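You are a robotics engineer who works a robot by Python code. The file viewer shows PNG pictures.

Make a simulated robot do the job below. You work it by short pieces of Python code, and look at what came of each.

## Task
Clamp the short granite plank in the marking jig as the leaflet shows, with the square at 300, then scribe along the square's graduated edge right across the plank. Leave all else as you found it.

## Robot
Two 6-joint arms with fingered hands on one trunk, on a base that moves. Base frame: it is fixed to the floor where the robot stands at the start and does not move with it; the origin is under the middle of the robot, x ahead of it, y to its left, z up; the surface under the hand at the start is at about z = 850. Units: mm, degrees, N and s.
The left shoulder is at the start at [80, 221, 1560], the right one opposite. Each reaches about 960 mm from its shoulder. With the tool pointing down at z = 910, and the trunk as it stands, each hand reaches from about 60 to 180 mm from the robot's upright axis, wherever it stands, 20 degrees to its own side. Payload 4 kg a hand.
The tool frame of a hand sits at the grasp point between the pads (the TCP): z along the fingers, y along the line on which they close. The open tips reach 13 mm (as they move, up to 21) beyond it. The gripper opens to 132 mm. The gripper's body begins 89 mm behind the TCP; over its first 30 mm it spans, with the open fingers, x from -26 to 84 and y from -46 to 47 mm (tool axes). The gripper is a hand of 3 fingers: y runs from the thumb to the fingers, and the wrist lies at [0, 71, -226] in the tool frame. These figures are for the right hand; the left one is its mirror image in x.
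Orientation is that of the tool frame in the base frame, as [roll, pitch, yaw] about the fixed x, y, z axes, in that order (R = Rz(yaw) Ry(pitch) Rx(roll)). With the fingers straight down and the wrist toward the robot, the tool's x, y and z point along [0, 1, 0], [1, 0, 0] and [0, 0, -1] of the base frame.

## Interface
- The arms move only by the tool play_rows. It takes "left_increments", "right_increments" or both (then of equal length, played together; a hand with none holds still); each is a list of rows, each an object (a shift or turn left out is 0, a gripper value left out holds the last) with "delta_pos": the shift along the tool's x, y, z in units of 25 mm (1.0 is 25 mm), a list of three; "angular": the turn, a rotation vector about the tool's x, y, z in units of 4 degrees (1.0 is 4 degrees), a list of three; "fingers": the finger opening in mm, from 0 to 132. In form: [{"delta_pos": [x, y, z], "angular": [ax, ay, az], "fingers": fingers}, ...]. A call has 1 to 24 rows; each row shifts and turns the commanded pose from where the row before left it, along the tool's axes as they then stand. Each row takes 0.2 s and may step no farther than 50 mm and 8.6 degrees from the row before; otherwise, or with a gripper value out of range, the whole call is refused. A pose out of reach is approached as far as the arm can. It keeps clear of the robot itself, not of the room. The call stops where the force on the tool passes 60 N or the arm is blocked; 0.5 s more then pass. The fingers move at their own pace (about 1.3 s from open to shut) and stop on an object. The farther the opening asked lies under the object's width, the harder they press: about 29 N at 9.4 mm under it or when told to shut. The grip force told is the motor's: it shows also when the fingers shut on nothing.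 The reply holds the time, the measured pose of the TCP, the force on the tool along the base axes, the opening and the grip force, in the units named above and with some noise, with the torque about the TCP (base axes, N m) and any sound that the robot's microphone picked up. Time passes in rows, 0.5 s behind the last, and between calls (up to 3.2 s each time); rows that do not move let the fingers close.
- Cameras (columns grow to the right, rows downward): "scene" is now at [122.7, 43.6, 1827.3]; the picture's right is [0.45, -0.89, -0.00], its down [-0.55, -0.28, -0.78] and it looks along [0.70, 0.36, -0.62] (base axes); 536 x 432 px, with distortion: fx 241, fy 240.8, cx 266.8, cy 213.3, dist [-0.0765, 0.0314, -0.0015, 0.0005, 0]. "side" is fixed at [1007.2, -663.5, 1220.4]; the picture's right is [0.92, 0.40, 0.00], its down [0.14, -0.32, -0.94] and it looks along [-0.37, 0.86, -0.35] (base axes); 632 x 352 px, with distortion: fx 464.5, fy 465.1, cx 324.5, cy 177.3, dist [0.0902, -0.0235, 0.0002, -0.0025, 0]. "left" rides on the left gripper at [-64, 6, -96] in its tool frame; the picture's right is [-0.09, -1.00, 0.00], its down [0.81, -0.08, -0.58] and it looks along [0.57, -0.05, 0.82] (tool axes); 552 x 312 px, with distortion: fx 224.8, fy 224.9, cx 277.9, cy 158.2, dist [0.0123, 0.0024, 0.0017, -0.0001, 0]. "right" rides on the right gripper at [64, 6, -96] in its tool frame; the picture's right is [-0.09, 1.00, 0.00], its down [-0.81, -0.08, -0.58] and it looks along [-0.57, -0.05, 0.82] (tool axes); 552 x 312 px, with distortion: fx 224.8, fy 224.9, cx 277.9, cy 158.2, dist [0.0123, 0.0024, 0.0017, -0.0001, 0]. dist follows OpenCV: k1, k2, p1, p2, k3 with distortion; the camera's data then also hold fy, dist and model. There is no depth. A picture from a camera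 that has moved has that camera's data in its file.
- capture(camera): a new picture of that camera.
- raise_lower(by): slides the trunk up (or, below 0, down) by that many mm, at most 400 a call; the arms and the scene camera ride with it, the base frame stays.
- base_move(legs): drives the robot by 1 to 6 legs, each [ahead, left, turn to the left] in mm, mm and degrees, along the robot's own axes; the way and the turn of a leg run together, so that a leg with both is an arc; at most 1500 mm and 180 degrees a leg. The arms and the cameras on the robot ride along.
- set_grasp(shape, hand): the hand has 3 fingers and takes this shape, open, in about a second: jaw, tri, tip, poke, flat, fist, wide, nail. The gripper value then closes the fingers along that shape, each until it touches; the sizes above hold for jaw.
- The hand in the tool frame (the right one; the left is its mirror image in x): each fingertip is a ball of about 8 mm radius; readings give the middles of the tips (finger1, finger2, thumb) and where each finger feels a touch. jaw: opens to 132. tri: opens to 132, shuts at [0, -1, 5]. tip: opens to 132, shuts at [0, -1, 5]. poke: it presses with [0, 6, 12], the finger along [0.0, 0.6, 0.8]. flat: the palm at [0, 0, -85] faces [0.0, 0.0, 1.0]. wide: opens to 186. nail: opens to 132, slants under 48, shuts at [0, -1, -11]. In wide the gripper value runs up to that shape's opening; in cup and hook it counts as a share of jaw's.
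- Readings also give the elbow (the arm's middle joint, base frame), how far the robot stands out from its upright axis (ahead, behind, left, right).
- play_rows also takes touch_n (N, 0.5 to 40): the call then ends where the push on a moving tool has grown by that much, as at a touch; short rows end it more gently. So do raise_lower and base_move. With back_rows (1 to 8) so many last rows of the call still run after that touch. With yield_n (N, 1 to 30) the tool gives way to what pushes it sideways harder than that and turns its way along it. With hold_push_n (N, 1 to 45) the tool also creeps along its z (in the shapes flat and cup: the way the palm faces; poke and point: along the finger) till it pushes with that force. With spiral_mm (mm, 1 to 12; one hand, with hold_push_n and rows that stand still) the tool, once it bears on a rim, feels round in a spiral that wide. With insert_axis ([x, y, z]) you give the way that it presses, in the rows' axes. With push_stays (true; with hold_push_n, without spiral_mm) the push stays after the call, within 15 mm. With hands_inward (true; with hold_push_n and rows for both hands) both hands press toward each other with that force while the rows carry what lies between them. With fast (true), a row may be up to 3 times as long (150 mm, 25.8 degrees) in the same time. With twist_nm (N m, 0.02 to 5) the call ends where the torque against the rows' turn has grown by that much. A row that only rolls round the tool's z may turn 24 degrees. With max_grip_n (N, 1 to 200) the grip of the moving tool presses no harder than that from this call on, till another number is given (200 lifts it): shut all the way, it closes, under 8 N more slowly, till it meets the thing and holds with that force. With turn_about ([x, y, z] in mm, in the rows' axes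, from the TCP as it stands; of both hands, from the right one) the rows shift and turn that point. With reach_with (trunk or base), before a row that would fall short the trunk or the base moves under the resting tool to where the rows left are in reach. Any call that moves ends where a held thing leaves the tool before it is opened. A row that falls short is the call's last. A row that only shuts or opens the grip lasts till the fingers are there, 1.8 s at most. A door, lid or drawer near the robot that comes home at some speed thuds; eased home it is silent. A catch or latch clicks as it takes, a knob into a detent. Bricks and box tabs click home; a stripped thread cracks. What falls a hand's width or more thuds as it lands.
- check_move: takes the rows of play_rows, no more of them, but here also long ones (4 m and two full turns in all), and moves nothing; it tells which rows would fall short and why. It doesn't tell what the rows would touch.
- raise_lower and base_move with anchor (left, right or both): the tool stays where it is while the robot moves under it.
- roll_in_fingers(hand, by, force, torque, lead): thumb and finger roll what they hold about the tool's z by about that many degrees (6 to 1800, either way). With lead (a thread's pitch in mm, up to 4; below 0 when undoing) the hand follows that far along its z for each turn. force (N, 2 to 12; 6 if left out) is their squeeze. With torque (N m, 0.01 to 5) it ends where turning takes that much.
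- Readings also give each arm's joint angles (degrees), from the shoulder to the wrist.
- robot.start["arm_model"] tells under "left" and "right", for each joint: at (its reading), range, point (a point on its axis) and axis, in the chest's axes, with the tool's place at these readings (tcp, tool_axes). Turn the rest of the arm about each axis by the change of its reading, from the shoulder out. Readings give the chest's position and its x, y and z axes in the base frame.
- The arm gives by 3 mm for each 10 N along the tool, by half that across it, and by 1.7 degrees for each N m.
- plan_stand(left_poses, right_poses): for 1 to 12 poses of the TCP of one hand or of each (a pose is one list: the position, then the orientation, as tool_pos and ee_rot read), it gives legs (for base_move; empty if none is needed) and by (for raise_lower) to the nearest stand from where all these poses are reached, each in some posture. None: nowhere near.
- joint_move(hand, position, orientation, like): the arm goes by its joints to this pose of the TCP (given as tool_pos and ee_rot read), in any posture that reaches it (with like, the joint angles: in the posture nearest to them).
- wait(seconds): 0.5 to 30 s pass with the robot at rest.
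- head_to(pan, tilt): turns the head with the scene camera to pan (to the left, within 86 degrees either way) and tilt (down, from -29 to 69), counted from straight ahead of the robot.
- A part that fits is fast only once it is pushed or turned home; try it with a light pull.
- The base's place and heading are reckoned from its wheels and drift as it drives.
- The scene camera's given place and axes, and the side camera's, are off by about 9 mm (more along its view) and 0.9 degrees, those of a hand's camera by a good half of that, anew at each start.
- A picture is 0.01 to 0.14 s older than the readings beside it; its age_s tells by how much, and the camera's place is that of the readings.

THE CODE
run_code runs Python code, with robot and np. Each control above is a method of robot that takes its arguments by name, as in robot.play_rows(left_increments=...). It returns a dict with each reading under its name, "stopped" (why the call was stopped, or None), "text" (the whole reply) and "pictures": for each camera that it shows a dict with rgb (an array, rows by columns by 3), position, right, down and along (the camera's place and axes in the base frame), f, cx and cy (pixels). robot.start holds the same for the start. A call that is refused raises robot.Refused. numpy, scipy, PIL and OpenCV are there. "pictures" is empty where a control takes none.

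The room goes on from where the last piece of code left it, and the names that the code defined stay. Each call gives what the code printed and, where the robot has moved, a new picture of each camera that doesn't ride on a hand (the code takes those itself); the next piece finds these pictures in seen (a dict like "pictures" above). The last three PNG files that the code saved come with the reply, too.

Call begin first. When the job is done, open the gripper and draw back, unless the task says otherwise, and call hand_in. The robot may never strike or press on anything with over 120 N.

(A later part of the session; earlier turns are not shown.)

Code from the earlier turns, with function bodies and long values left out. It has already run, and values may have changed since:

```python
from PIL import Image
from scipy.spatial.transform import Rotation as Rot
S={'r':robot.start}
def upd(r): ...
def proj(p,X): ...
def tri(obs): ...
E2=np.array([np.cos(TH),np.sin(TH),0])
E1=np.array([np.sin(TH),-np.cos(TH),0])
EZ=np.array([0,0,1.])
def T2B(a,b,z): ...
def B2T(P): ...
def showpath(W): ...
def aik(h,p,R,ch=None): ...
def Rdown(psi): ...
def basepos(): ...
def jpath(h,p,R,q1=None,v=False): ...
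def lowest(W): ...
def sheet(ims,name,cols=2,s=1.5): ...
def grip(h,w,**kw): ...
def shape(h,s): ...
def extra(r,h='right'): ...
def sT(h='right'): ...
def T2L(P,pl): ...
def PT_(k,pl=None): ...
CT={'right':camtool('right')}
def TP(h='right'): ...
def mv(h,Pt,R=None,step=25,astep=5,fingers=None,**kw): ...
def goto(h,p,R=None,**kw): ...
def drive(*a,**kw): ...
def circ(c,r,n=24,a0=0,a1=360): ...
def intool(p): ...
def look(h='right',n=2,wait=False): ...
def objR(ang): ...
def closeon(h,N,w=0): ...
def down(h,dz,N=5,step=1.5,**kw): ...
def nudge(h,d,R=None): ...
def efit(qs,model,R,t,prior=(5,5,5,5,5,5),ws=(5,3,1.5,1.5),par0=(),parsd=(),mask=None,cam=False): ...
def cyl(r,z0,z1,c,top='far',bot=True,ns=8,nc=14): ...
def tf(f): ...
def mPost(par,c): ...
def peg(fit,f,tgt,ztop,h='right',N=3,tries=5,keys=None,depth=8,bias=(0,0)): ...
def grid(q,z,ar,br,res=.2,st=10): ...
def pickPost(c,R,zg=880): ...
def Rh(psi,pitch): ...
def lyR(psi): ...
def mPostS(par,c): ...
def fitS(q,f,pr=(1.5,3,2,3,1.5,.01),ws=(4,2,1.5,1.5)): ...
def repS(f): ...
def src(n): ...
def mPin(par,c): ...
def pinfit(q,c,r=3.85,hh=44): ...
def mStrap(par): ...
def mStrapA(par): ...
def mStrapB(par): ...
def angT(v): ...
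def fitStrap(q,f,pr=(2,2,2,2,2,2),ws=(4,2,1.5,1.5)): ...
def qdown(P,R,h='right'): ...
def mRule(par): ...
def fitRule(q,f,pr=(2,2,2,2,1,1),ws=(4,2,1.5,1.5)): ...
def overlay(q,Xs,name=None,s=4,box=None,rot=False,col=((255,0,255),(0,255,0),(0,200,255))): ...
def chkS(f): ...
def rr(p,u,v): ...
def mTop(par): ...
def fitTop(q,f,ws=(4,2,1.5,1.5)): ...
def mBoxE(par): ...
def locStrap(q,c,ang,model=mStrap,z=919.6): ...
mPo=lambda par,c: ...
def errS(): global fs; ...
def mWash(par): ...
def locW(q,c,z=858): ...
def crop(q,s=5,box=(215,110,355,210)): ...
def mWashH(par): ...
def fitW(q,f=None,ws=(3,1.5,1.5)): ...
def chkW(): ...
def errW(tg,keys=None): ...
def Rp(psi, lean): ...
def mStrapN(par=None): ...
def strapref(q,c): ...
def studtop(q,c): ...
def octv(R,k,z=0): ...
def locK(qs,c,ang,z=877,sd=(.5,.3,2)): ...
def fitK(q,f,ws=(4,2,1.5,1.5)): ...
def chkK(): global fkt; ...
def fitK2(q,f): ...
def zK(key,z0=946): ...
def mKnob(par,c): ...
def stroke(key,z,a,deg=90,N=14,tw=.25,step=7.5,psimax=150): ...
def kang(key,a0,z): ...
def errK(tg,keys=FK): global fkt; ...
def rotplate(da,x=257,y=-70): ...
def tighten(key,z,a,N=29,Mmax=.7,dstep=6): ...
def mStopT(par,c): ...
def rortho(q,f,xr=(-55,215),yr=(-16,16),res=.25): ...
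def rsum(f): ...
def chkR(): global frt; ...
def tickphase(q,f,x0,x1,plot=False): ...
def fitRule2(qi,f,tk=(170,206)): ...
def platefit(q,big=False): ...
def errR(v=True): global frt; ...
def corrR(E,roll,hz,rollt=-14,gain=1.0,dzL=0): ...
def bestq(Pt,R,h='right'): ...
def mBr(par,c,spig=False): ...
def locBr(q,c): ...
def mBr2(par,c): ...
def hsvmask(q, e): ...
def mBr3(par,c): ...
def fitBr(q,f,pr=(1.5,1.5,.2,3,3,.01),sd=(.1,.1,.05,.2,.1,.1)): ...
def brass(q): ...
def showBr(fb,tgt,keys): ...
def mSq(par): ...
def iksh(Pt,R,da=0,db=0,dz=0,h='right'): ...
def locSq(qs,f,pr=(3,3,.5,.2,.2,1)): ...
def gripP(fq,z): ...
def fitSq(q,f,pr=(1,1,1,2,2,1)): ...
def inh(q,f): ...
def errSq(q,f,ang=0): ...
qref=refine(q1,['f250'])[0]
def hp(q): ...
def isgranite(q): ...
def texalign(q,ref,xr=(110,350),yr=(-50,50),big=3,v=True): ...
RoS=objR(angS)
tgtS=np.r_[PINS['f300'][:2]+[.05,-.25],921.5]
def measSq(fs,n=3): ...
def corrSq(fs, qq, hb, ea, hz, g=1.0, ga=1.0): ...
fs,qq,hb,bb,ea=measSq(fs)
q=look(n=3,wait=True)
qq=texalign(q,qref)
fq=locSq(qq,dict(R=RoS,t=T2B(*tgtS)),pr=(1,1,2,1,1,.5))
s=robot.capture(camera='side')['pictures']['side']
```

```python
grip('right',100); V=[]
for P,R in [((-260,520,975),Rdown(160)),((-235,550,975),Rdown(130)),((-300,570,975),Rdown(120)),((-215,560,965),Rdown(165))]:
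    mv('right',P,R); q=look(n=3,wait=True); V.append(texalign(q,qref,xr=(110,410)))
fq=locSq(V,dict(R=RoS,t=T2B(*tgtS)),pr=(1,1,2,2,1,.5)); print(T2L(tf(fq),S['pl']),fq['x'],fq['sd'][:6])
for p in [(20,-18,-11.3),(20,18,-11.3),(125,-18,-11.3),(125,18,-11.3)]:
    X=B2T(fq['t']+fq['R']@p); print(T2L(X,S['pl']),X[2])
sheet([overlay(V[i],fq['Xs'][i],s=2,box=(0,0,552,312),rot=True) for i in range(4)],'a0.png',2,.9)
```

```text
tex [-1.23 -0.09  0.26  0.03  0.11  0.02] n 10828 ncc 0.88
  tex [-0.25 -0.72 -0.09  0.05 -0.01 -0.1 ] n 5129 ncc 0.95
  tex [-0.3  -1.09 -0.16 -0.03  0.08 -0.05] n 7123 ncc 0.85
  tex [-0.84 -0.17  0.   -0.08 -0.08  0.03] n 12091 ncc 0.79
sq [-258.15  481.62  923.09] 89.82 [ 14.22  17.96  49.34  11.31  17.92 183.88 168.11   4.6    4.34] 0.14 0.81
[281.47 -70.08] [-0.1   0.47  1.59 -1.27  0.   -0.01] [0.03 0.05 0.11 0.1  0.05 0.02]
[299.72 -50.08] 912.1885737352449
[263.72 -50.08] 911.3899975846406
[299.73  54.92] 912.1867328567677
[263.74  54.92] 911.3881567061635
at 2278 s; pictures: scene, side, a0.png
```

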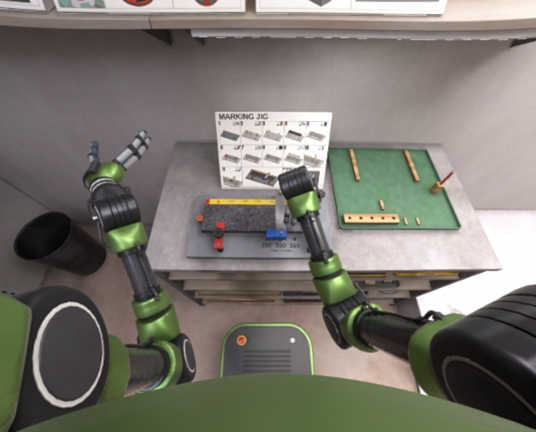

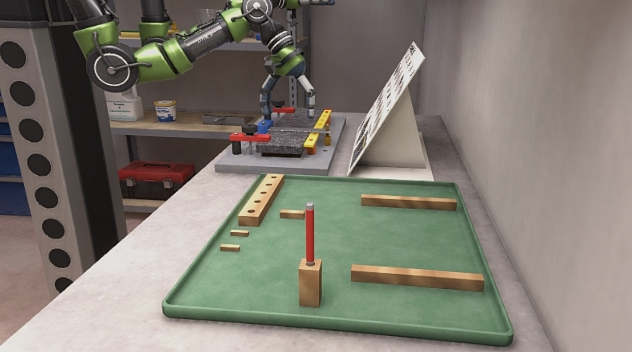

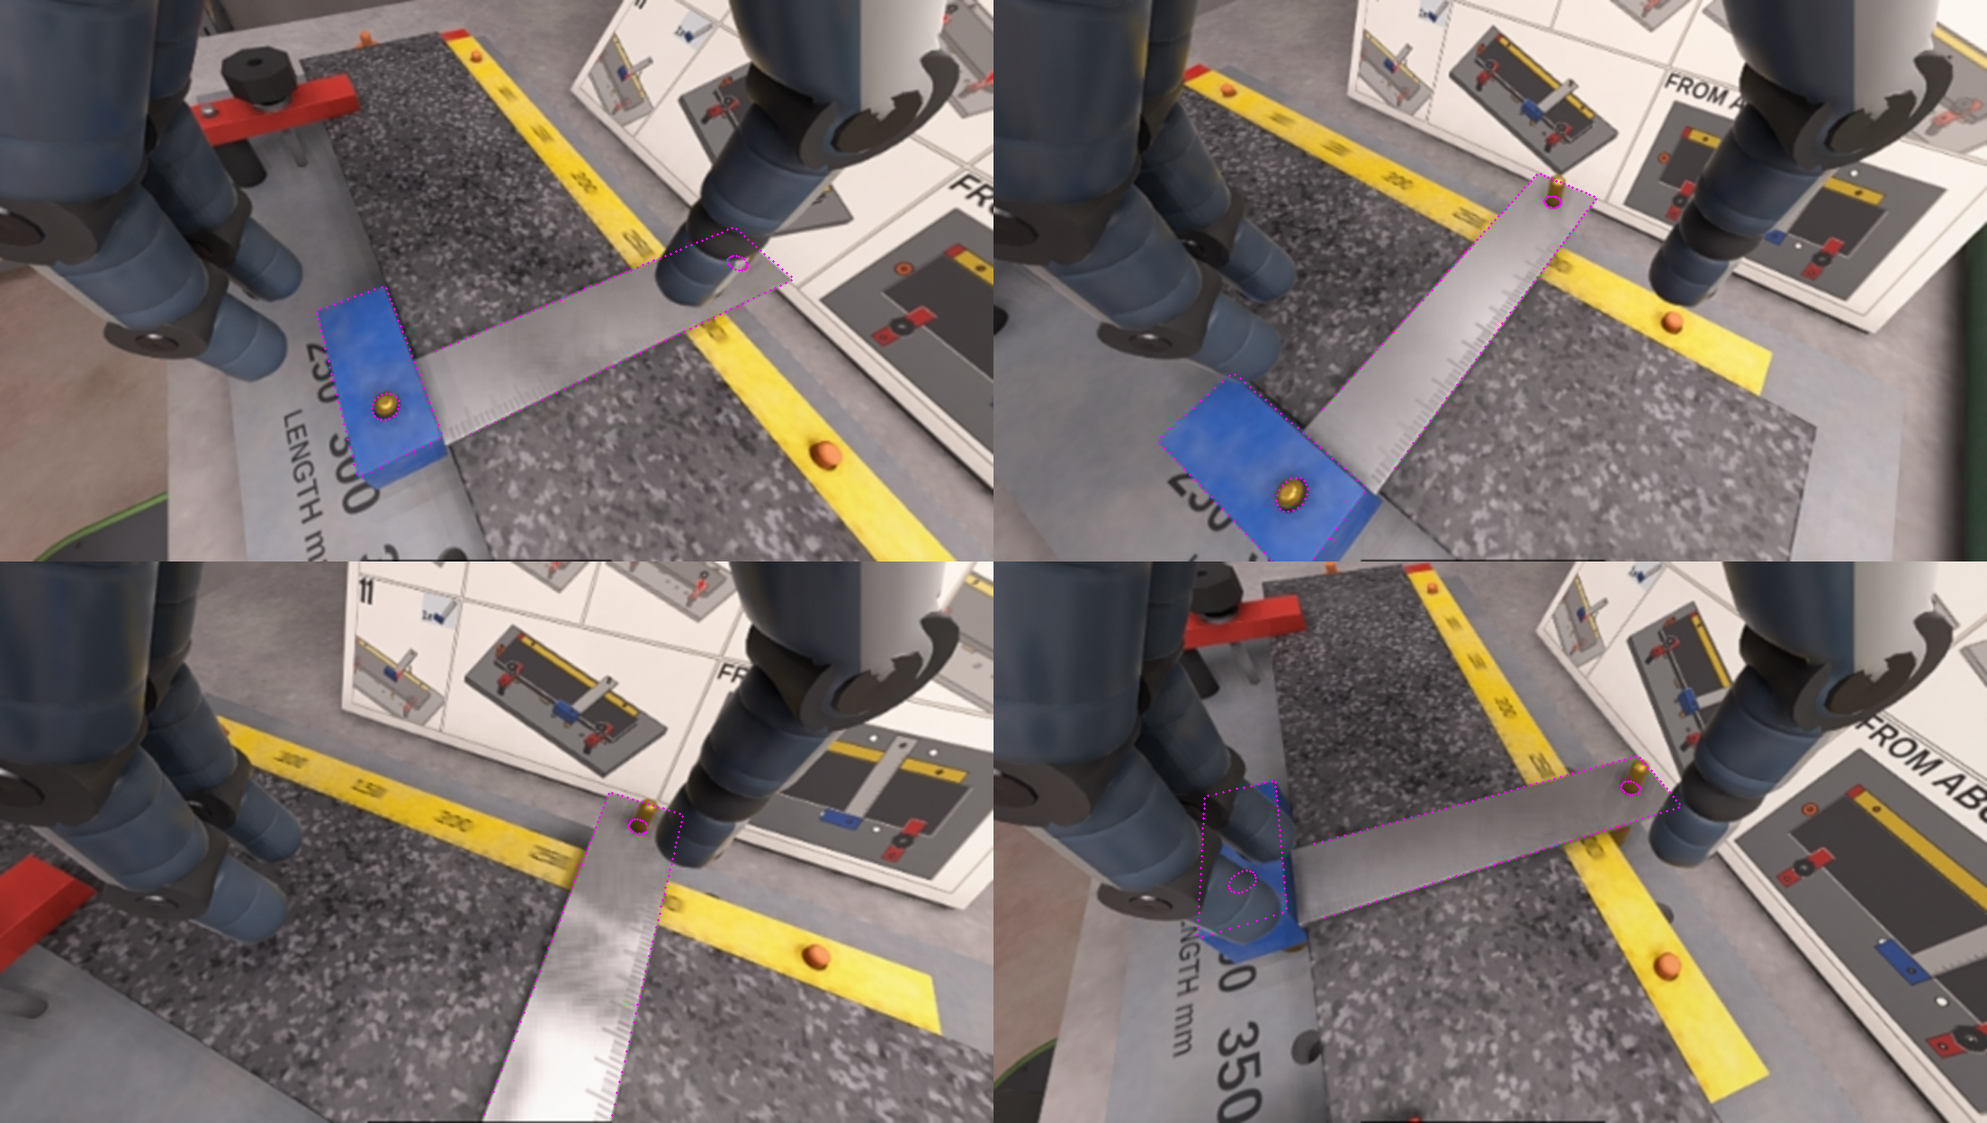

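```python
R=Rdown(100); mv('right',np.r_[PT_((284,-20,0))[:2],965],R); grip('right',6); grip('right',6)
def probe(xy,N=4,z0=932,n=2):
    P=PT_((xy[0],xy[1],z0)); mv('right',P+[0,0,10]); mv('right',P,step=5)
    r=down('right',14,N=N,step=1); o=[]
    for i in range(n):
        upd(robot.wait(seconds=.5)); o.append((TP()[2],S['r']['right_mean force'][2]))
    print(xy,o,extra(S['r'])); return o
probe((284,-25),N=8); down('right',-12,N=0,step=4)
probe((284,30),N=8); down('right',-12,N=0,step=4)
probe((335,30),N=8); down('right',-40,N=0,step=8)
grip('right',100); V=[]
for P,R in [((-260,520,975),Rdown(160)),((-235,550,975),Rdown(130)),((-300,570,975),Rdown(120)),((-215,560,965),Rdown(165))]:
    mv('right',P,R); q=look(n=3,wait=True); V.append(texalign(q,qref,xr=(110,410)))
fq=locSq(V,dict(R=RoS,t=T2B(*tgtS)),pr=(1,1,2,2,1,.5)); print(T2L(tf(fq),S['pl']),fq['x'],fq['sd'][:6])
for p in [(20,-18,-11.3),(20,18,-11.3),(125,-18,-11.3),(125,18,-11.3)]:
    X=B2T(fq['t']+fq['R']@p); print(T2L(X,S['pl']),X[2])
```

```text
!! ['right hand out of reach, approached as far as the arm can: row 14 (row 14: joint 5 at its end (1 is at the shoulder); short by 4.0 mm and 4.0 degrees)']
(284, -25) [(np.float64(925.8), 2.8), (np.float64(925.7), 2.92)] ['right_touch: [-, [-11.0, 9.0, 15.0], [0.5, -12.9, 15.2]]']
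(284, 30) [(np.float64(925.8), 2.58), (np.float64(925.8), 2.85)] ['right_touch: [-, [-10.7, 10.0, 13.9], [0.6, -12.5, 14.8]]']
(335, 30) [(np.float64(921.7), 2.72), (np.float64(921.7), 2.72)] ['right_touch: [-, -, [-1.3, -13.2, 15.2]]']
  tex [-0.76  0.05  0.23  0.17  0.24 -0.02] n 10723 ncc 0.89
  tex [-0.31 -0.04 -0.01 -0.01  0.07 -0.03] n 5245 ncc 0.92
  tex [-0.09 -0.7  -0.1   0.11  0.02 -0.13] n 7287 ncc 0.87
  tex [-0.2  -0.14 -0.01 -0.08 -0.   -0.05] n 12027 ncc 0.77
sq [-258.5   481.58  922.19] 89.73 [ 14.02  18.    49.26  11.36  17.9  183.99 168.2    4.56   4.27] 0.13 0.84
[281.11 -70.13] [-0.15  0.82  0.69 -0.77 -0.22 -0.1 ] [0.03 0.06 0.11 0.1  0.05 0.02]
[299.3  -50.11] 911.2147937748299
[263.3  -50.05] 910.7286262173442
[299.47  54.88] 911.6191650924915
[263.48  54.95] 911.1329975350058
at 2317 s; pictures: scene, side
```

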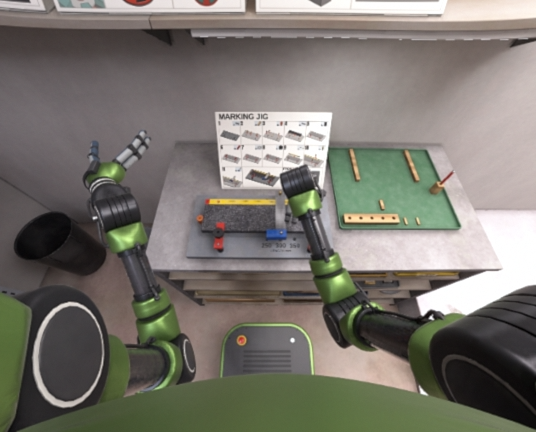

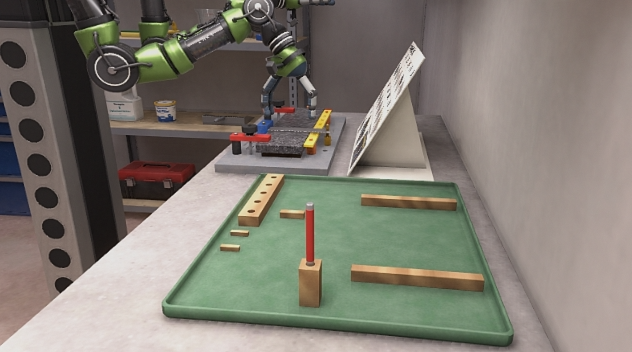

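```python
SQV=V; fqJ=fq; plJ=S['pl'].copy()
mv('right',(-60,540,1060),Rdown(110)); grip('right',100)
drive(60,20); print(basepos(),sT())
mv('right',(395,640,1060),Rdown(100)); q1=look(n=3,wait=True)
mv('right',(340,640,1030),Rdown(100)); q2=look(n=3,wait=True)
sheet([q1['rgb'][::-1,::-1],q2['rgb'][::-1,::-1]],'a0.png',1,2)
```

```text
base [61.7 22.9  0. ] None []
(np.float64(61.6525241698719), np.float64(22.93417239586729), np.float64(0.0)) right T[ 306.59  538.92 1062.8 ] psi 109.5 tilt [-0.09 -0.03] F[ 0.61 -0.39  0.7 ] M[ 0.02 -0.04  0.  ] w 101.2 gf 0.0 stop None []
at 2327 s; pictures: scene, side, a0.png
```

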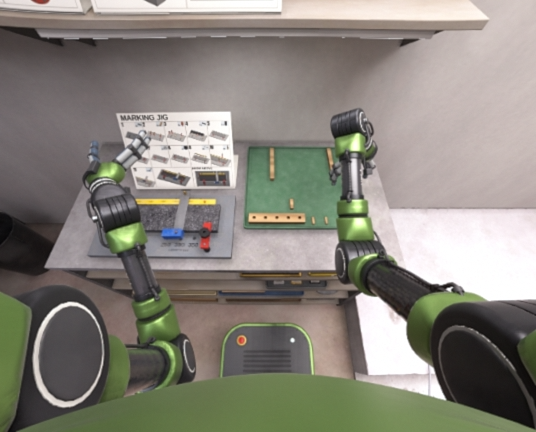

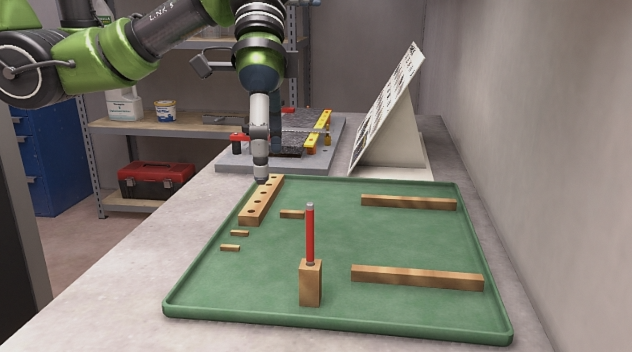

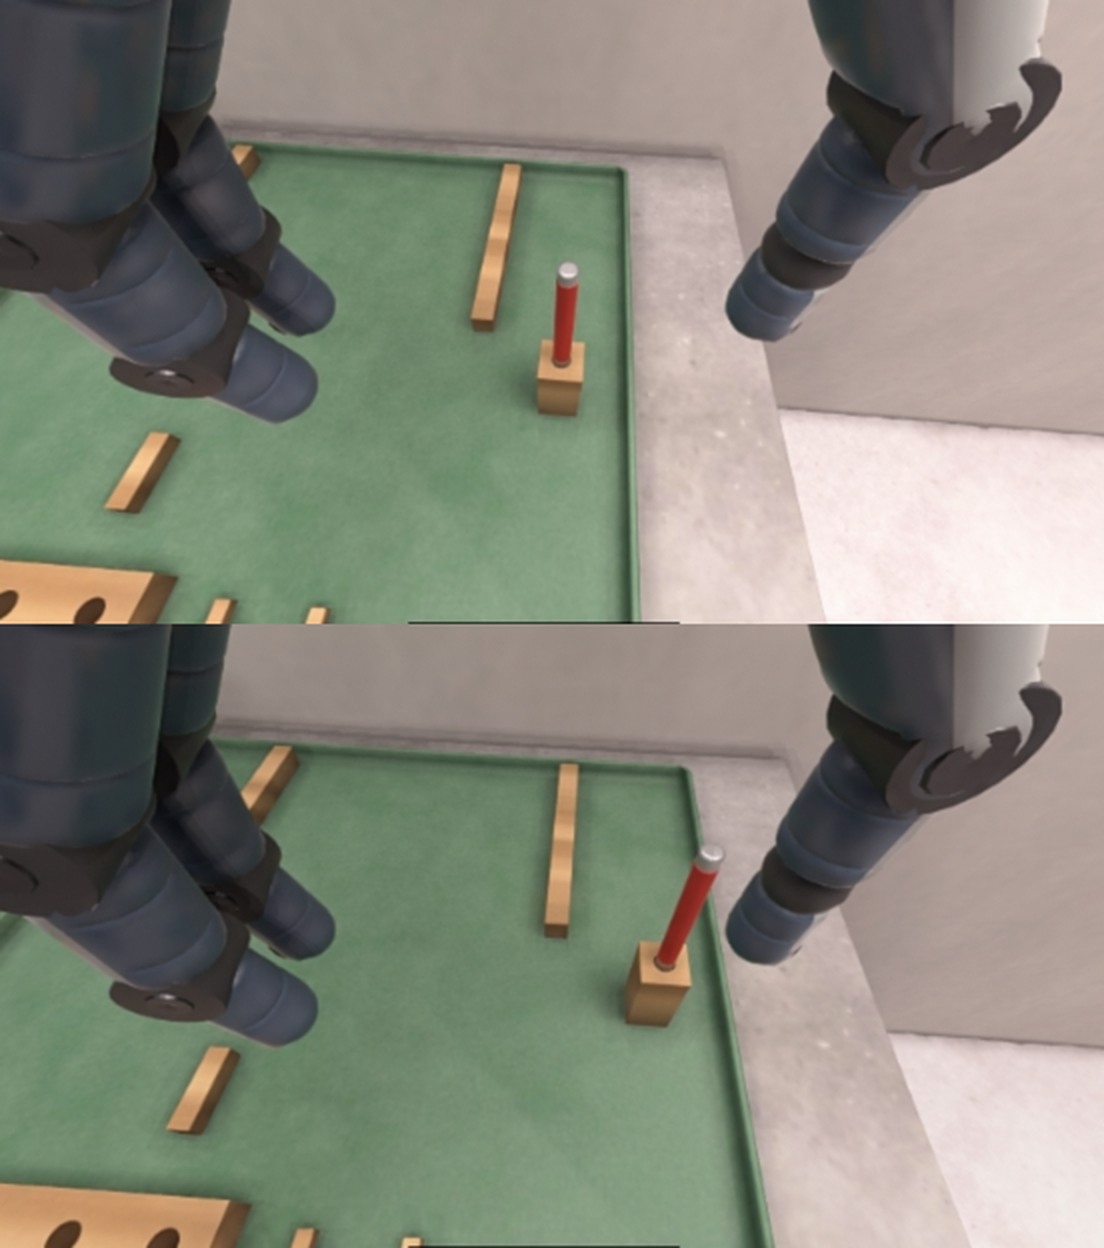

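```python
X,e=tri([rr(q1,568,270),rr(q2,711,854-624)]); print('top',B2T(X),e)
X2,e=tri([rr(q1,562,359),rr(q2,665,963-624)]); print('holder hole',B2T(X2),e)
def Rg(yaw,pitch=0,roll=0):
    z=np.cos(np.radians(yaw))*E2-np.sin(np.radians(yaw))*E1; x=EZ; R=np.array([x,np.cross(z,x),z]).T
    return R@Rot.from_euler('y',-pitch,degrees=True).as_matrix()@Rot.from_euler('z',roll,degrees=True).as_matrix()
print(B2T(Rg(0,20)[:,2]),B2T(Rg(0,20)[:,0]),B2T(Rg(0,0,10)[:,0]))
def ikall(Pt,R,da=0,db=0,dz=0,h='right'):
    return [(np.round(q_).astype(int).tolist(),round(float(m),1)) for q_,m in aik(h,T2B(Pt[0]-da,Pt[1]-db,Pt[2]-dz),R)]
print(S['r']['right_joint angles'],S['r']['chest position'],S['r']['trunk travel left (down, up)'])
print([ (j['range']) for j in robot.start['arm_model']['right']['joints']] if 'joints' in robot.start['arm_model']['right'] else robot.start['arm_model']['right'])
for dz in (0,-100):
  for yaw in (-30,0,30):
    print('pick',dz,yaw,ikall((403,712,935),Rg(yaw),0,0,dz))
```

```text
top [401.2  709.4  990.81] [0.09303750431981593, 0.09303750431968033]
holder hole [401.81 708.85 909.28] [0.06129056959098746, 0.0612905695912631]
[-0.    0.94 -0.34] [-0.    0.34  0.94] [0.17 0.   0.98]
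[-1.5, 27.2, 0.0, 91.3, -41.6, -106.4, -114.9] [39.5, -51.6, 1440.9] [-694.0, 146.0]
{'at': [2.34, 45.94, 0.0, 30.29, -1.67, -116.07, -2.52], 'range': [[-107.0, 107.0], [-66.0, 124.0], [0.0, 0.0], [2.0, 147.0], [-164.0, 164.0], [-115.0, 115.0], [-172.0, 172.0]], 'point': [[73.7, -220.7, 104.0], [74.1, -220.8, 0.4], [155.2, -224.0, -77.5], [370.6, -232.8, -231.9], [468.1, -236.8, -294.5], [694.0, -246.0, -348.9], [649.3, -246.0, -402.8]], 'axis': [[0.0038, -0.0001, -1.0], [-0.0407, -0.9992, -0.0001], [0.0, 0.0, 0.0], [-0.0407, -0.9992, -0.0001], [0.9714, -0.0396, -0.2343], [-0.0339, -0.999, 0.0282], [-0.6381, 0.0, -0.7699]], 'slides': [False, False, False, False, False, False, False], 'tcp': [624.6, -246.0, -575.0], 'tool_axes': [[0.0, 1.0, -0.0001], [1.0, 0.0, 0.0061], [0.0061, -0.0001, -1.0]]}
pick 0 -30 [([10, 6, 0, 67, -51, 26, 138], 33.6), ([10, 6, 0, 67, 129, -26, -42], 35.4)]
pick 0 0 [([26, 13, 0, 57, -82, 68, 159], 13.3), ([26, 13, 0, 57, 98, -68, -21], 42.9)]
pick 0 30 []
pick -100 -30 [([10, 1, 0, 89, -93, 20, -177], -5.3), ([10, 1, 0, 89, 87, -20, 3], 45.6)]
pick -100 0 [([26, 8, 0, 81, -90, 66, 179], -7.5), ([26, 8, 0, 81, 90, -66, -1], 48.8)]
pick -100 30 [([33, 28, 0, 52, -92, 103, 170], 1.8), ([33, 28, 0, 52, 88, -103, -10], 12.2)]
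at 2327 s; pictures: none, as the robot has not moved
```

```python
a0,b0,_=basepos()
for A0,B0,dz in [(-500,-60,0),(-560,-60,0),(-500,-120,0),(-620,-60,0),(-500,-60,-80)]:
    for yaw in (0,-15):
        print(A0,B0,dz,yaw,[[o for o in ikall((-225,b,975),Rg(yaw,20,12),A0-a0,B0-b0,dz) if o[0][5]<0] for b in (520,630)])
```

```text
-500 -60 0 0 [[([23, -10, 0, 102, 80, -63, 28], 33.0)], [([17, 6, 0, 85, 80, -57, 28], 50.0)]]
-500 -60 0 -15 [[([13, -15, 0, 106, 76, -39, 34], 29.3)], [([9, 2, 0, 89, 74, -35, 36], 45.6)]]
-560 -60 0 0 [[([32, -6, 0, 98, 81, -72, 27], 37.1)], [([25, 9, 0, 81, 81, -64, 26], 50.7)]]
-560 -60 0 -15 [[([24, -12, 0, 103, 78, -49, 31], 31.8)], [([18, 4, 0, 87, 77, -43, 32], 48.2)]]
-500 -120 0 0 [[([19, -2, 0, 93, 80, -60, 29], 41.5)], [([15, 15, 0, 73, 82, -55, 25], 58.6)]]
-500 -120 0 -15 [[([11, -6, 0, 98, 74, -37, 36], 37.4)], [([8, 11, 0, 78, 77, -33, 32], 57.3)]]
-620 -60 0 0 [[([40, -1, 0, 92, 82, -80, 25], 35.2)], [([31, 14, 0, 74, 82, -71, 23], 44.3)]]
-620 -60 0 -15 [[([33, -7, 0, 99, 80, -59, 29], 35.9)], [([25, 8, 0, 83, 80, -50, 29], 52.5)]]
-500 -60 -80 0 [[([23, -10, 0, 115, 74, -66, 42], 20.1)], [([17, 6, 0, 98, 72, -60, 43], 36.9)]]
-500 -60 -80 -15 [[([13, -14, 0, 119, 61, -44, 53], 16.2)], [([9, 2, 0, 102, 58, -41, 56], 32.6)]]
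at 2327 s; pictures: none, as the robot has not moved
```

```python
mv('right',(380,560,1080),Rdown(110)); grip('right',40)
P=T2B(400,620,1090); R=Rg(-10,10); qq_=[q_ for q_,m in aik('right',P,R) if q_[5]<0][0]; print(np.round(qq_),S['r']['right_joint angles'])
W=jpath('right',P,R,qq_); showpath(W); print(lowest(W))
```

```text
[ 27.  -7.   0. 114.  71. -62.  31.] [4.2, 19.3, 0.0, 114.3, -38.3, -109.7, -135.6]
[ 379.54  559.86 1082.1 ] [ 302.55  531.51 1069.39] [ 456.46  588.14 1068.81]
[ 345.03  604.97 1055.8 ] [ 263.14  592.79 1062.04] [ 419.79  625.2  1025.89]
[ 313.08  638.79 1059.8 ] [ 238.98  641.86 1097.13] [ 374.7   650.97 1005.51]
[ 302.83  658.69 1084.51] [ 257.45  672.74 1152.6 ] [ 335.01  665.5  1008.28]
[ 321.64  663.42 1109.67] [ 323.63  681.47 1190.69] [ 311.01  669.88 1027.58]
[ 359.16  653.   1116.1 ] [ 411.18  666.69 1179.34] [ 305.72  665.25 1053.76]
[ 393.13  629.75 1098.94] [ 474.41  632.44 1115.63] [ 315.7   652.64 1079.63]
[ 400.  620. 1090.] [ 482.98  618.37 1087.74] [ 321.47  646.85 1087.74]
1002.709997028975
at 2330 s; pictures: scene, side
```

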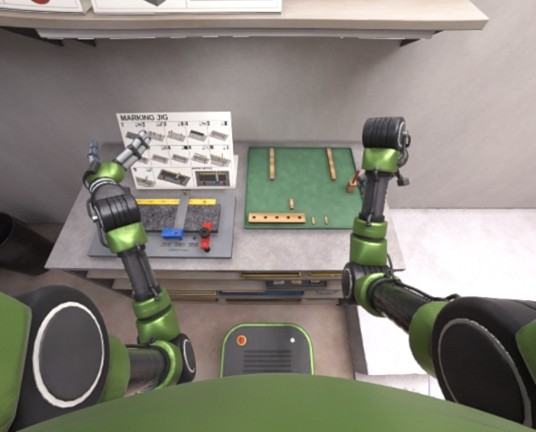

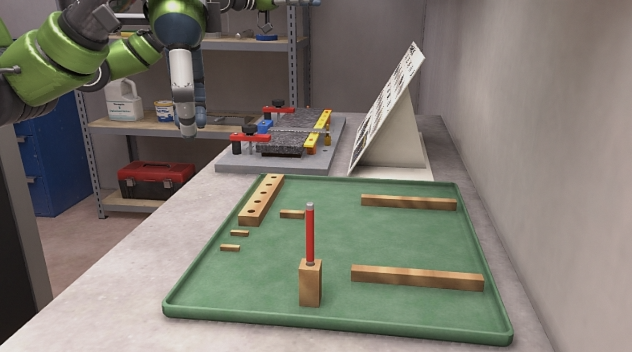

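```python
r=goto('right',P,R,q=qq_,zmin=990); print(sT(),S['r']['right_joint angles'])
YAW=-10; R=Rg(YAW,0); zt=B2T(R[:,2])
c=np.array([401.6,709,945.])
mv('right',c-zt*70+[0,0,30],R); print(sT(),S['r']['right_elbow'])
mv('right',c-zt*45,R,step=10); q3=look(n=3,wait=True); print(sT(),S['r']['right_elbow'],S['r']['right_joint angles'])
shape('right','nail'); grip('right',10); grip('right',10); q4=look(n=3); print(S['r']['right_fingertips'])
s=robot.capture(camera='side')['pictures']['side']
shape('right','jaw'); grip('right',40)
sheet([q3['rgb'][::-1,::-1],q4['rgb'][::-1,::-1]],'a0.png',1,2)
Image.fromarray(s['rgb'][170:320,150:370]).resize((1100,750),Image.LANCZOS).save('a1.png')
```

```text
right T[ 400.83  619.78 1091.5 ] psi -100.0 tilt [ 9.82 55.56] F[-0.11 -0.38  0.2 ] M[-0.01  0.03 -0.01] w 41.0 gf 0.1 stop None [] [27.5, -7.9, 0.0, 115.3, 71.1, -62.6, 30.5]
right T[389.37 639.86 976.5 ] psi -100.1 tilt [10.05 56.41] F[-0.39  0.43  0.1 ] M[-0.02 -0.   -0.03] w 41.0 gf 0.1 stop None [] [178.4, -243.0, 1067.5]
right T[393.08 666.5  942.4 ] psi -100.1 tilt [10.05 56.41] F[-0.19  0.07 -0.25] M[ 0.03  0.02 -0.01] w 41.0 gf 0.0 stop None [] [213.8, -247.9, 1066.5] [23.0, 0.1, 0.0, 75.2, 101.2, -54.5, -18.5]
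[[11.4, 12.8, -11.3], [-11.5, 13.9, -10.8], [-0.3, -14.2, -11.9]]
at 2350 s; pictures: scene, side, a0.png, a1.png
```

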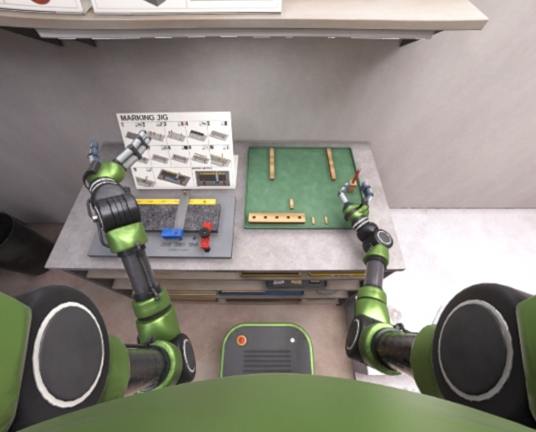

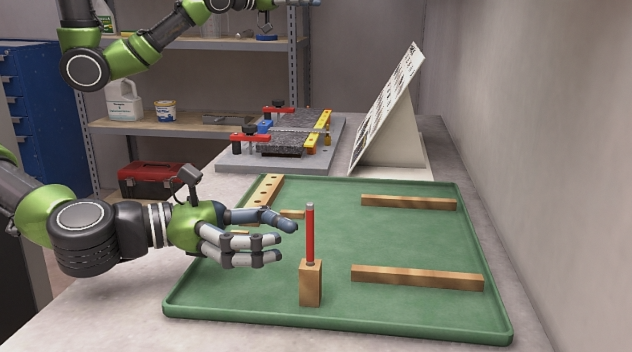

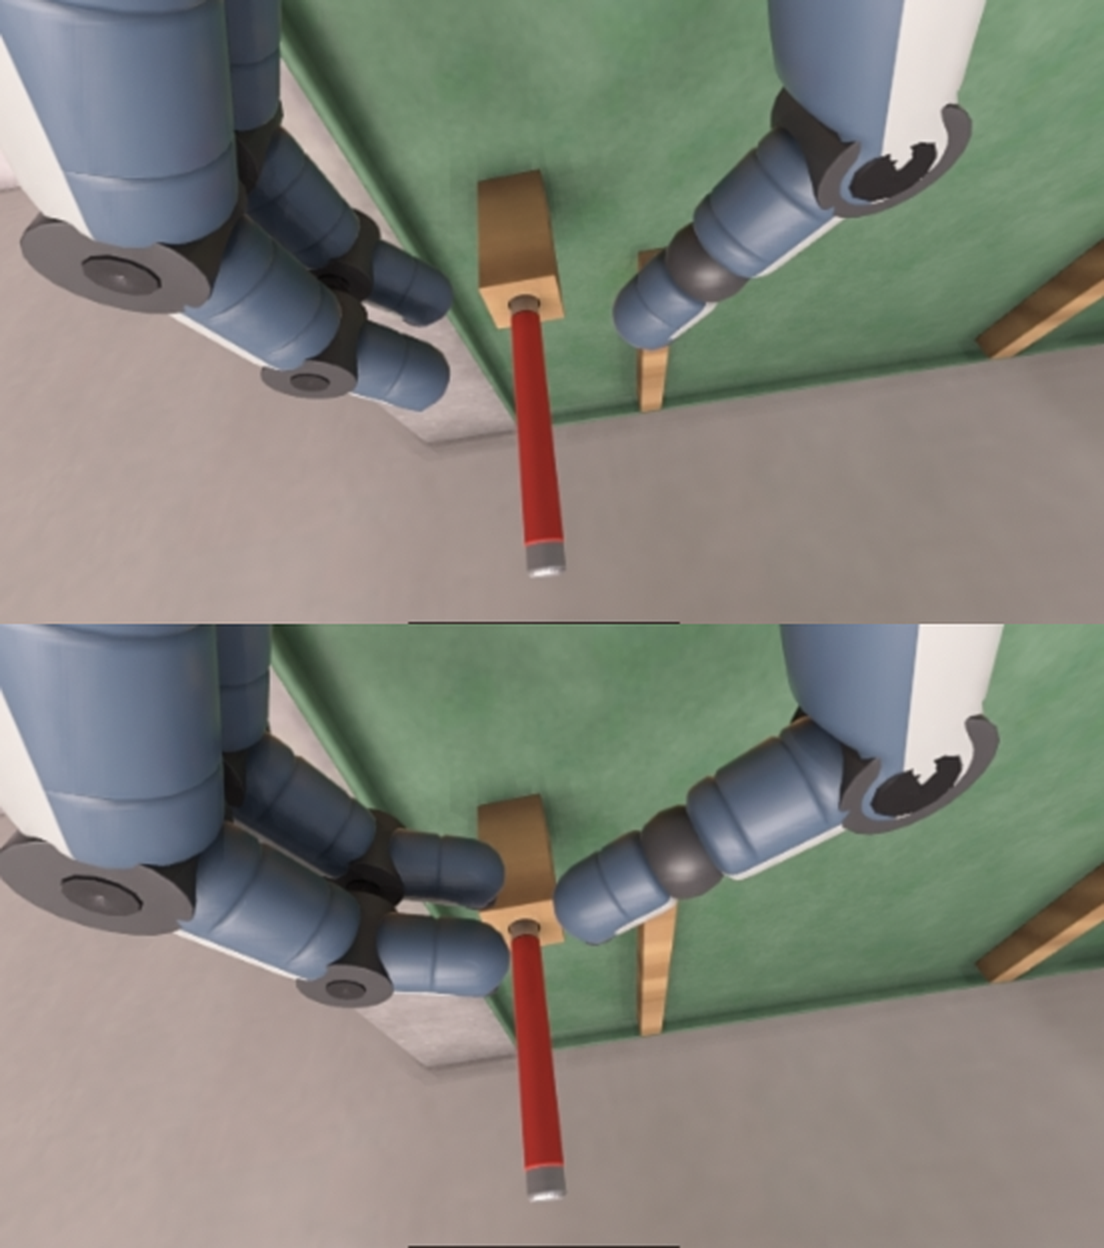

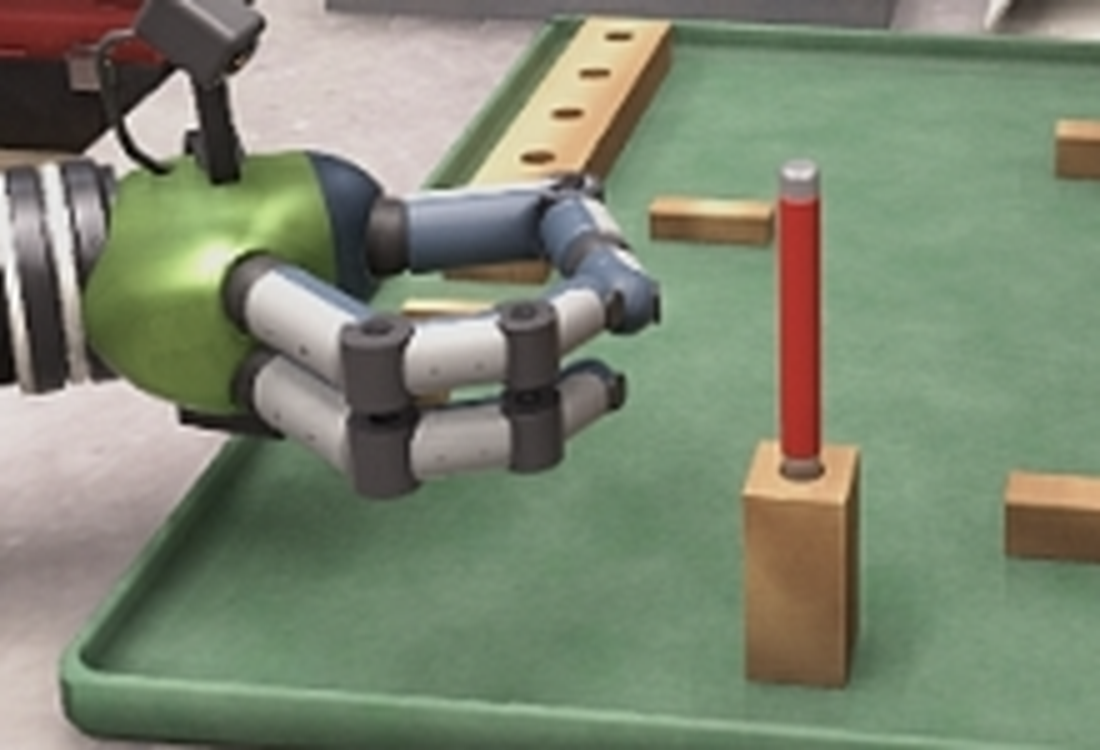

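```python
def mSc(par,c):
    r,h0,h1,h2=par   # origin: axis at the lower end of the red part
    a=np.degrees(np.arctan2(c[1],c[0])); d=np.hypot(c[0],c[1]); h=np.degrees(np.arccos(min(r/d,.99)))
    E=cyl(r,0,h1,c,None,False,ns=30)
    E+=[circ((0,0,0),r,8,a-h+20,a+h-20),circ((0,0,h1),r,8,a-h+20,a+h-20)]
    return E
def redimg(q):
    t=dict(q); a=q['rgb'].astype(np.float32); m=np.clip((a[...,0]-a[...,1])*1.5+80,0,255).astype(np.uint8); t['rgb']=np.dstack([m]*3); return t
fsc=efit([redimg(q) for q in (q1,q2,q3)],mSc,objR(0),T2B(401.6,709,913),prior=(2,2,3,2,2,.01),ws=(5,3,1.5,1.5),par0=(5,0,72,0),parsd=(1,.1,5,.1),cam=True)
print(tf(fsc),fsc['x'],fsc['par'],fsc['med'],fsc['inl'])
ims=[]
for p,X in zip((q1,q2,q3),fsc['Xs']):
    u,v=proj(p,T2B(401.6,709,952))[0].astype(int); ims.append(overlay(p,X,s=5,box=(u-30,max(v-85,0),u+30,max(v-85,0)+170)))
sheet(ims,'a0.png',3,1)
```

```text
[401.66 709.45 915.96] [ 0.06  0.45  2.96  0.25 -0.36  0.  ] [ 5.06  0.   70.88  0.  ] 0.2668921787066735 0.7192982456140351
at 2350 s; pictures: a0.png
```

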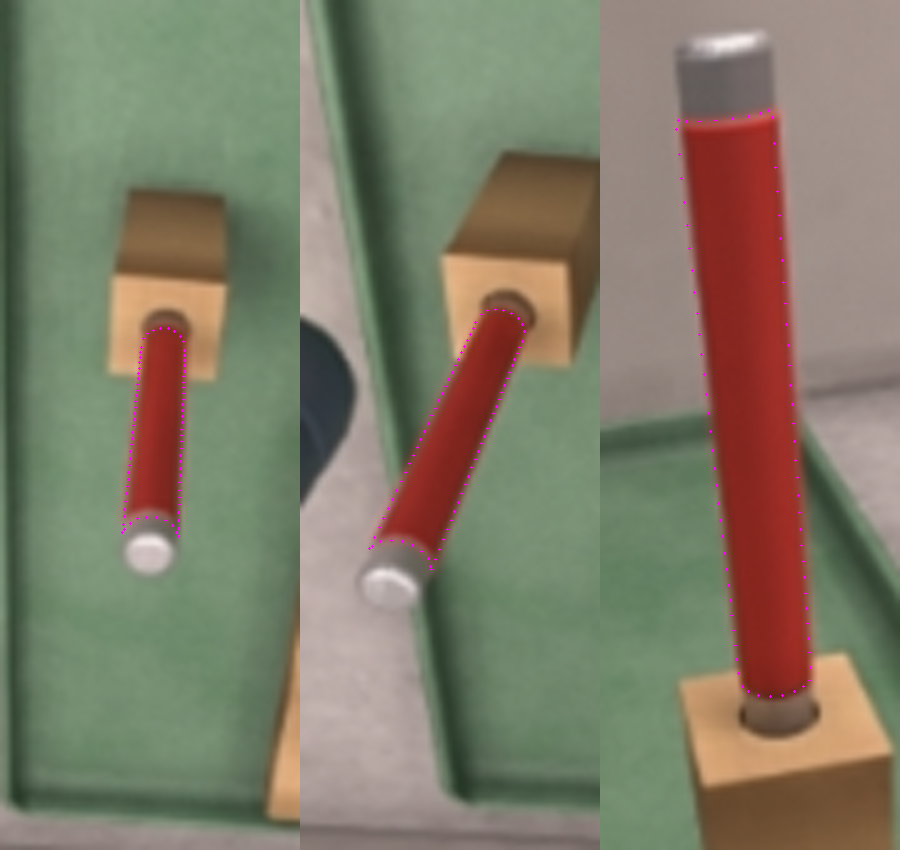

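```python
SCP=(5.03,0,70.9,0)
def locSc(q,f,pr=(2,2,1,1,1,.01)):
    g=efit(redimg(q),mSc,f['R'],f['t'],prior=pr,ws=(5,3,1.5,1.5),par0=SCP,parsd=(.04,.01,.15,.1),cam=True)
    return g
def axis_at(q,g,x=0):
    Rt_=q['tR'].T@g['R']; t=q['tR'].T@(g['t']-q['tp']); d=Rt_[:,2]; return t+d*(x-t[0])/d[0],np.degrees(d[1:]/d[0]),t[0]
grip('right',30)
c=np.array([401.7,709.4,933.7]); P=c-B2T(R@[0,-.5,4.3])
mv('right',P-zt*25,R,step=8); q=look(n=3,wait=True); g=locSc(q,fsc); print(tf(g),g['med'],axis_at(q,g))
r=mv('right',P,step=3,touch_n=3); print(sT())
for i in range(4):
    q=look(n=3,wait=True); g=locSc(q,fsc); it,an,x0=axis_at(q,g); print(tf(g),g['med'],g['inl'],it,an,x0)
    d=it-np.array([0,-.5,4.3]); d[0]=x0+17.7
    if np.abs(d[1:]).max()<.7 and abs(d[0])<1.2: break
    nudge('right',B2T(q['tR']@d)*.7)
overlay(q,g['X'],'a0.png',s=3,box=(130,0,430,312)); print(sT())
```

```text
[400.86 708.9  916.31] 0.11757257501752816 (array([ 0.  ,  0.69, 28.35]), array([-0.09, -0.83]), np.float64(-17.107160297107985))
right T[402.98 706.23 933.4 ] psi -100.2 tilt [10.15 56.39] F[-0.77 -1.54  0.9 ] M[-0.02  0.01  0.04] w 30.1 gf 0.0 stop None []
[402.18 709.46 916.59] 0.11897236365772353 1.0 [ 0.   -0.3   3.12] [-0.07 -1.05] -17.063580166642968
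[401.26 708.84 917.12] 0.11562797642542308 1.0 [ 0.   -1.58  4.04] [-0.04 -1.16] -17.203808078831432
[401.57 709.82 916.14] 0.11125993795083827 1.0 [ 0.   -0.66  4.16] [-0.05 -1.19] -17.279849729523782
right T[401.73 705.56 933.8 ] psi -100.1 tilt [10.05 56.41] F[-0.24  0.15  0.09] M[-0.03 -0.    0.04] w 30.1 gf 0.0 stop None []
at 2357 s; pictures: scene, side, a0.png
```

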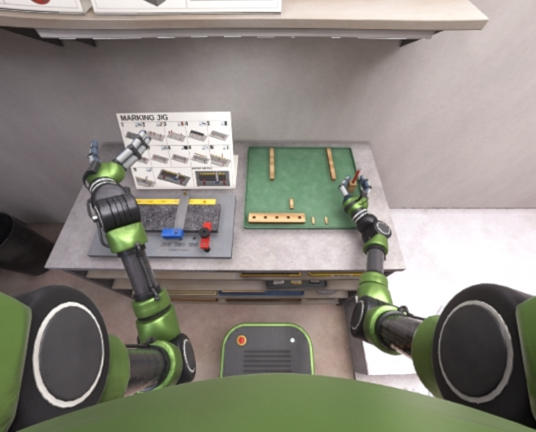

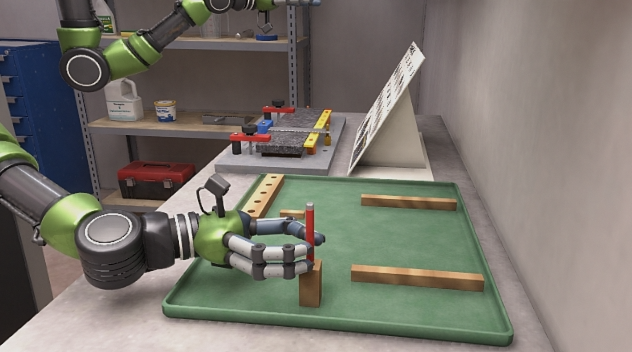

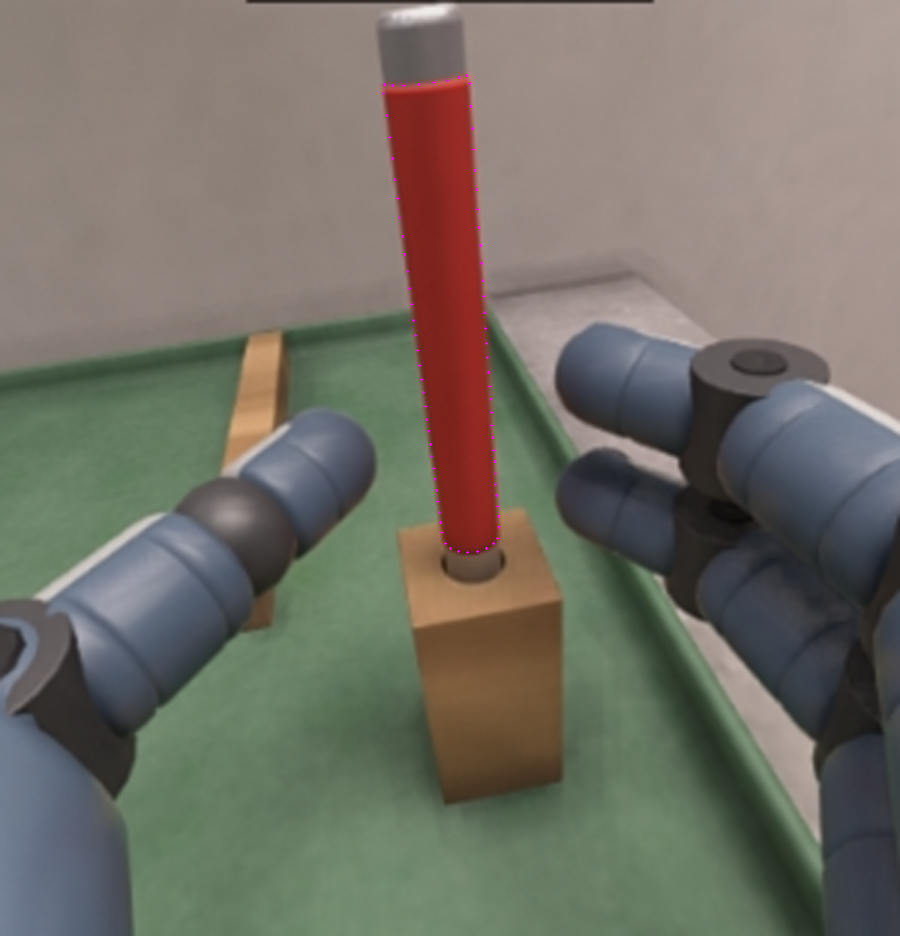

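```python
fsI=inh(q,g)
def fitScI(q,f):
    g=efit(redimg(intool(q)),mSc,f['R'],f['t'],prior=(2,2,1,3,3,.01),ws=(5,3,1.5,1.5),par0=SCP,parsd=(.03,.01,.1,.1),cam=True,mask=scmask); return g
def scmask(q,e):
    ok=np.ones(len(e),bool)
    for tp_ in S['r']['right_fingertips']:
        c=proj(CT['right'],np.array([tp_]))[0]; ok&=np.hypot(*(e-c).T)>19
    return ok
def repS(f):
    d=f['R'][:,2]; t=f['t']; print('  axis at x=0',(t+d*(0-t[0])/d[0])[1:],'lean y,z',np.degrees(d[1:]/d[0]),'x0 %.2f'%t[0],'med %.2f inl %.2f n %d'%(f['med'],f['inl'],f['n']),'sd',f['sd'][:5],'w',S['r']['right_grip_width'],'gf',S['r']['right_grip_force'])
grip('right',16)
for N in (7,14):
    closeon('right',N); print(S['r']['right_fingertips']); q=look(n=3); fsI=fitScI(q,fsI); repS(fsI)
    upd(robot.wait(seconds=4)); q=look(n=3); fsI=fitScI(q,fsI); repS(fsI)
overlay(intool(q),fsI['X'],'a0.png',s=3,box=(130,0,430,312)); print(sT())
```

```text
right T[401.64 705.59 933.9 ] psi -100.1 tilt [10.05 56.41] F[-0.1   0.04  0.33] M[ 0.04 -0.02 -0.02] w 4.2 gf 6.6 stop None ['right_touch: [[12.2, 5.0, 2.7], [-11.1, 5.0, 3.7], [0.1, -4.0, 3.0]]']
[[11.9, 10.5, 6.3], [-12.2, 11.1, 5.0], [-0.8, -11.4, 4.1]]
  axis at x=0 [0.25 2.67] lean y,z [ 0.99 -2.89] x0 -17.09 med 0.12 inl 0.98 n 54 sd [0.06 0.18 0.15 0.47 0.09] w 4.2 gf 6.6
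  axis at x=0 [-0.36  2.16] lean y,z [-0.19 -3.92] x0 -16.99 med 0.12 inl 1.00 n 53 sd [0.06 0.19 0.17 0.47 0.08] w 5.5 gf 7.4
right T[401.69 705.78 933.9 ] psi -100.1 tilt [10.05 56.41] F[-0.06  0.35  0.28] M[-0.01  0.02 -0.06] w 5.0 gf 14.3 stop None ['right_touch: [[11.0, 4.3, 3.0], [-11.8, 4.8, 2.7], [0.2, -4.7, 3.4]]']
[[12.0, 9.5, 5.6], [-12.4, 9.9, 5.6], [0.4, -10.9, 4.1]]
  axis at x=0 [-0.17  1.8 ] lean y,z [ 0.21 -4.13] x0 -17.01 med 0.09 inl 1.00 n 52 sd [0.06 0.18 0.17 0.45 0.08] w 5.0 gf 14.3
  axis at x=0 [-0.14  1.8 ] lean y,z [ 0.17 -4.23] x0 -16.99 med 0.11 inl 0.98 n 51 sd [0.06 0.19 0.17 0.46 0.08] w 5.0 gf 14.2
right T[401.69 705.78 933.9 ] psi -100.1 tilt [10.05 56.41] F[-0.16  0.63  0.51] M[0.05 0.05 0.02] w 5.0 gf 14.2 stop None ['right_touch: [[10.3, 3.6, 2.6], [-12.3, 4.9, 2.9], [0.4, -4.6, 2.3]]']
at 2370 s; pictures: scene, side, a0.png
```

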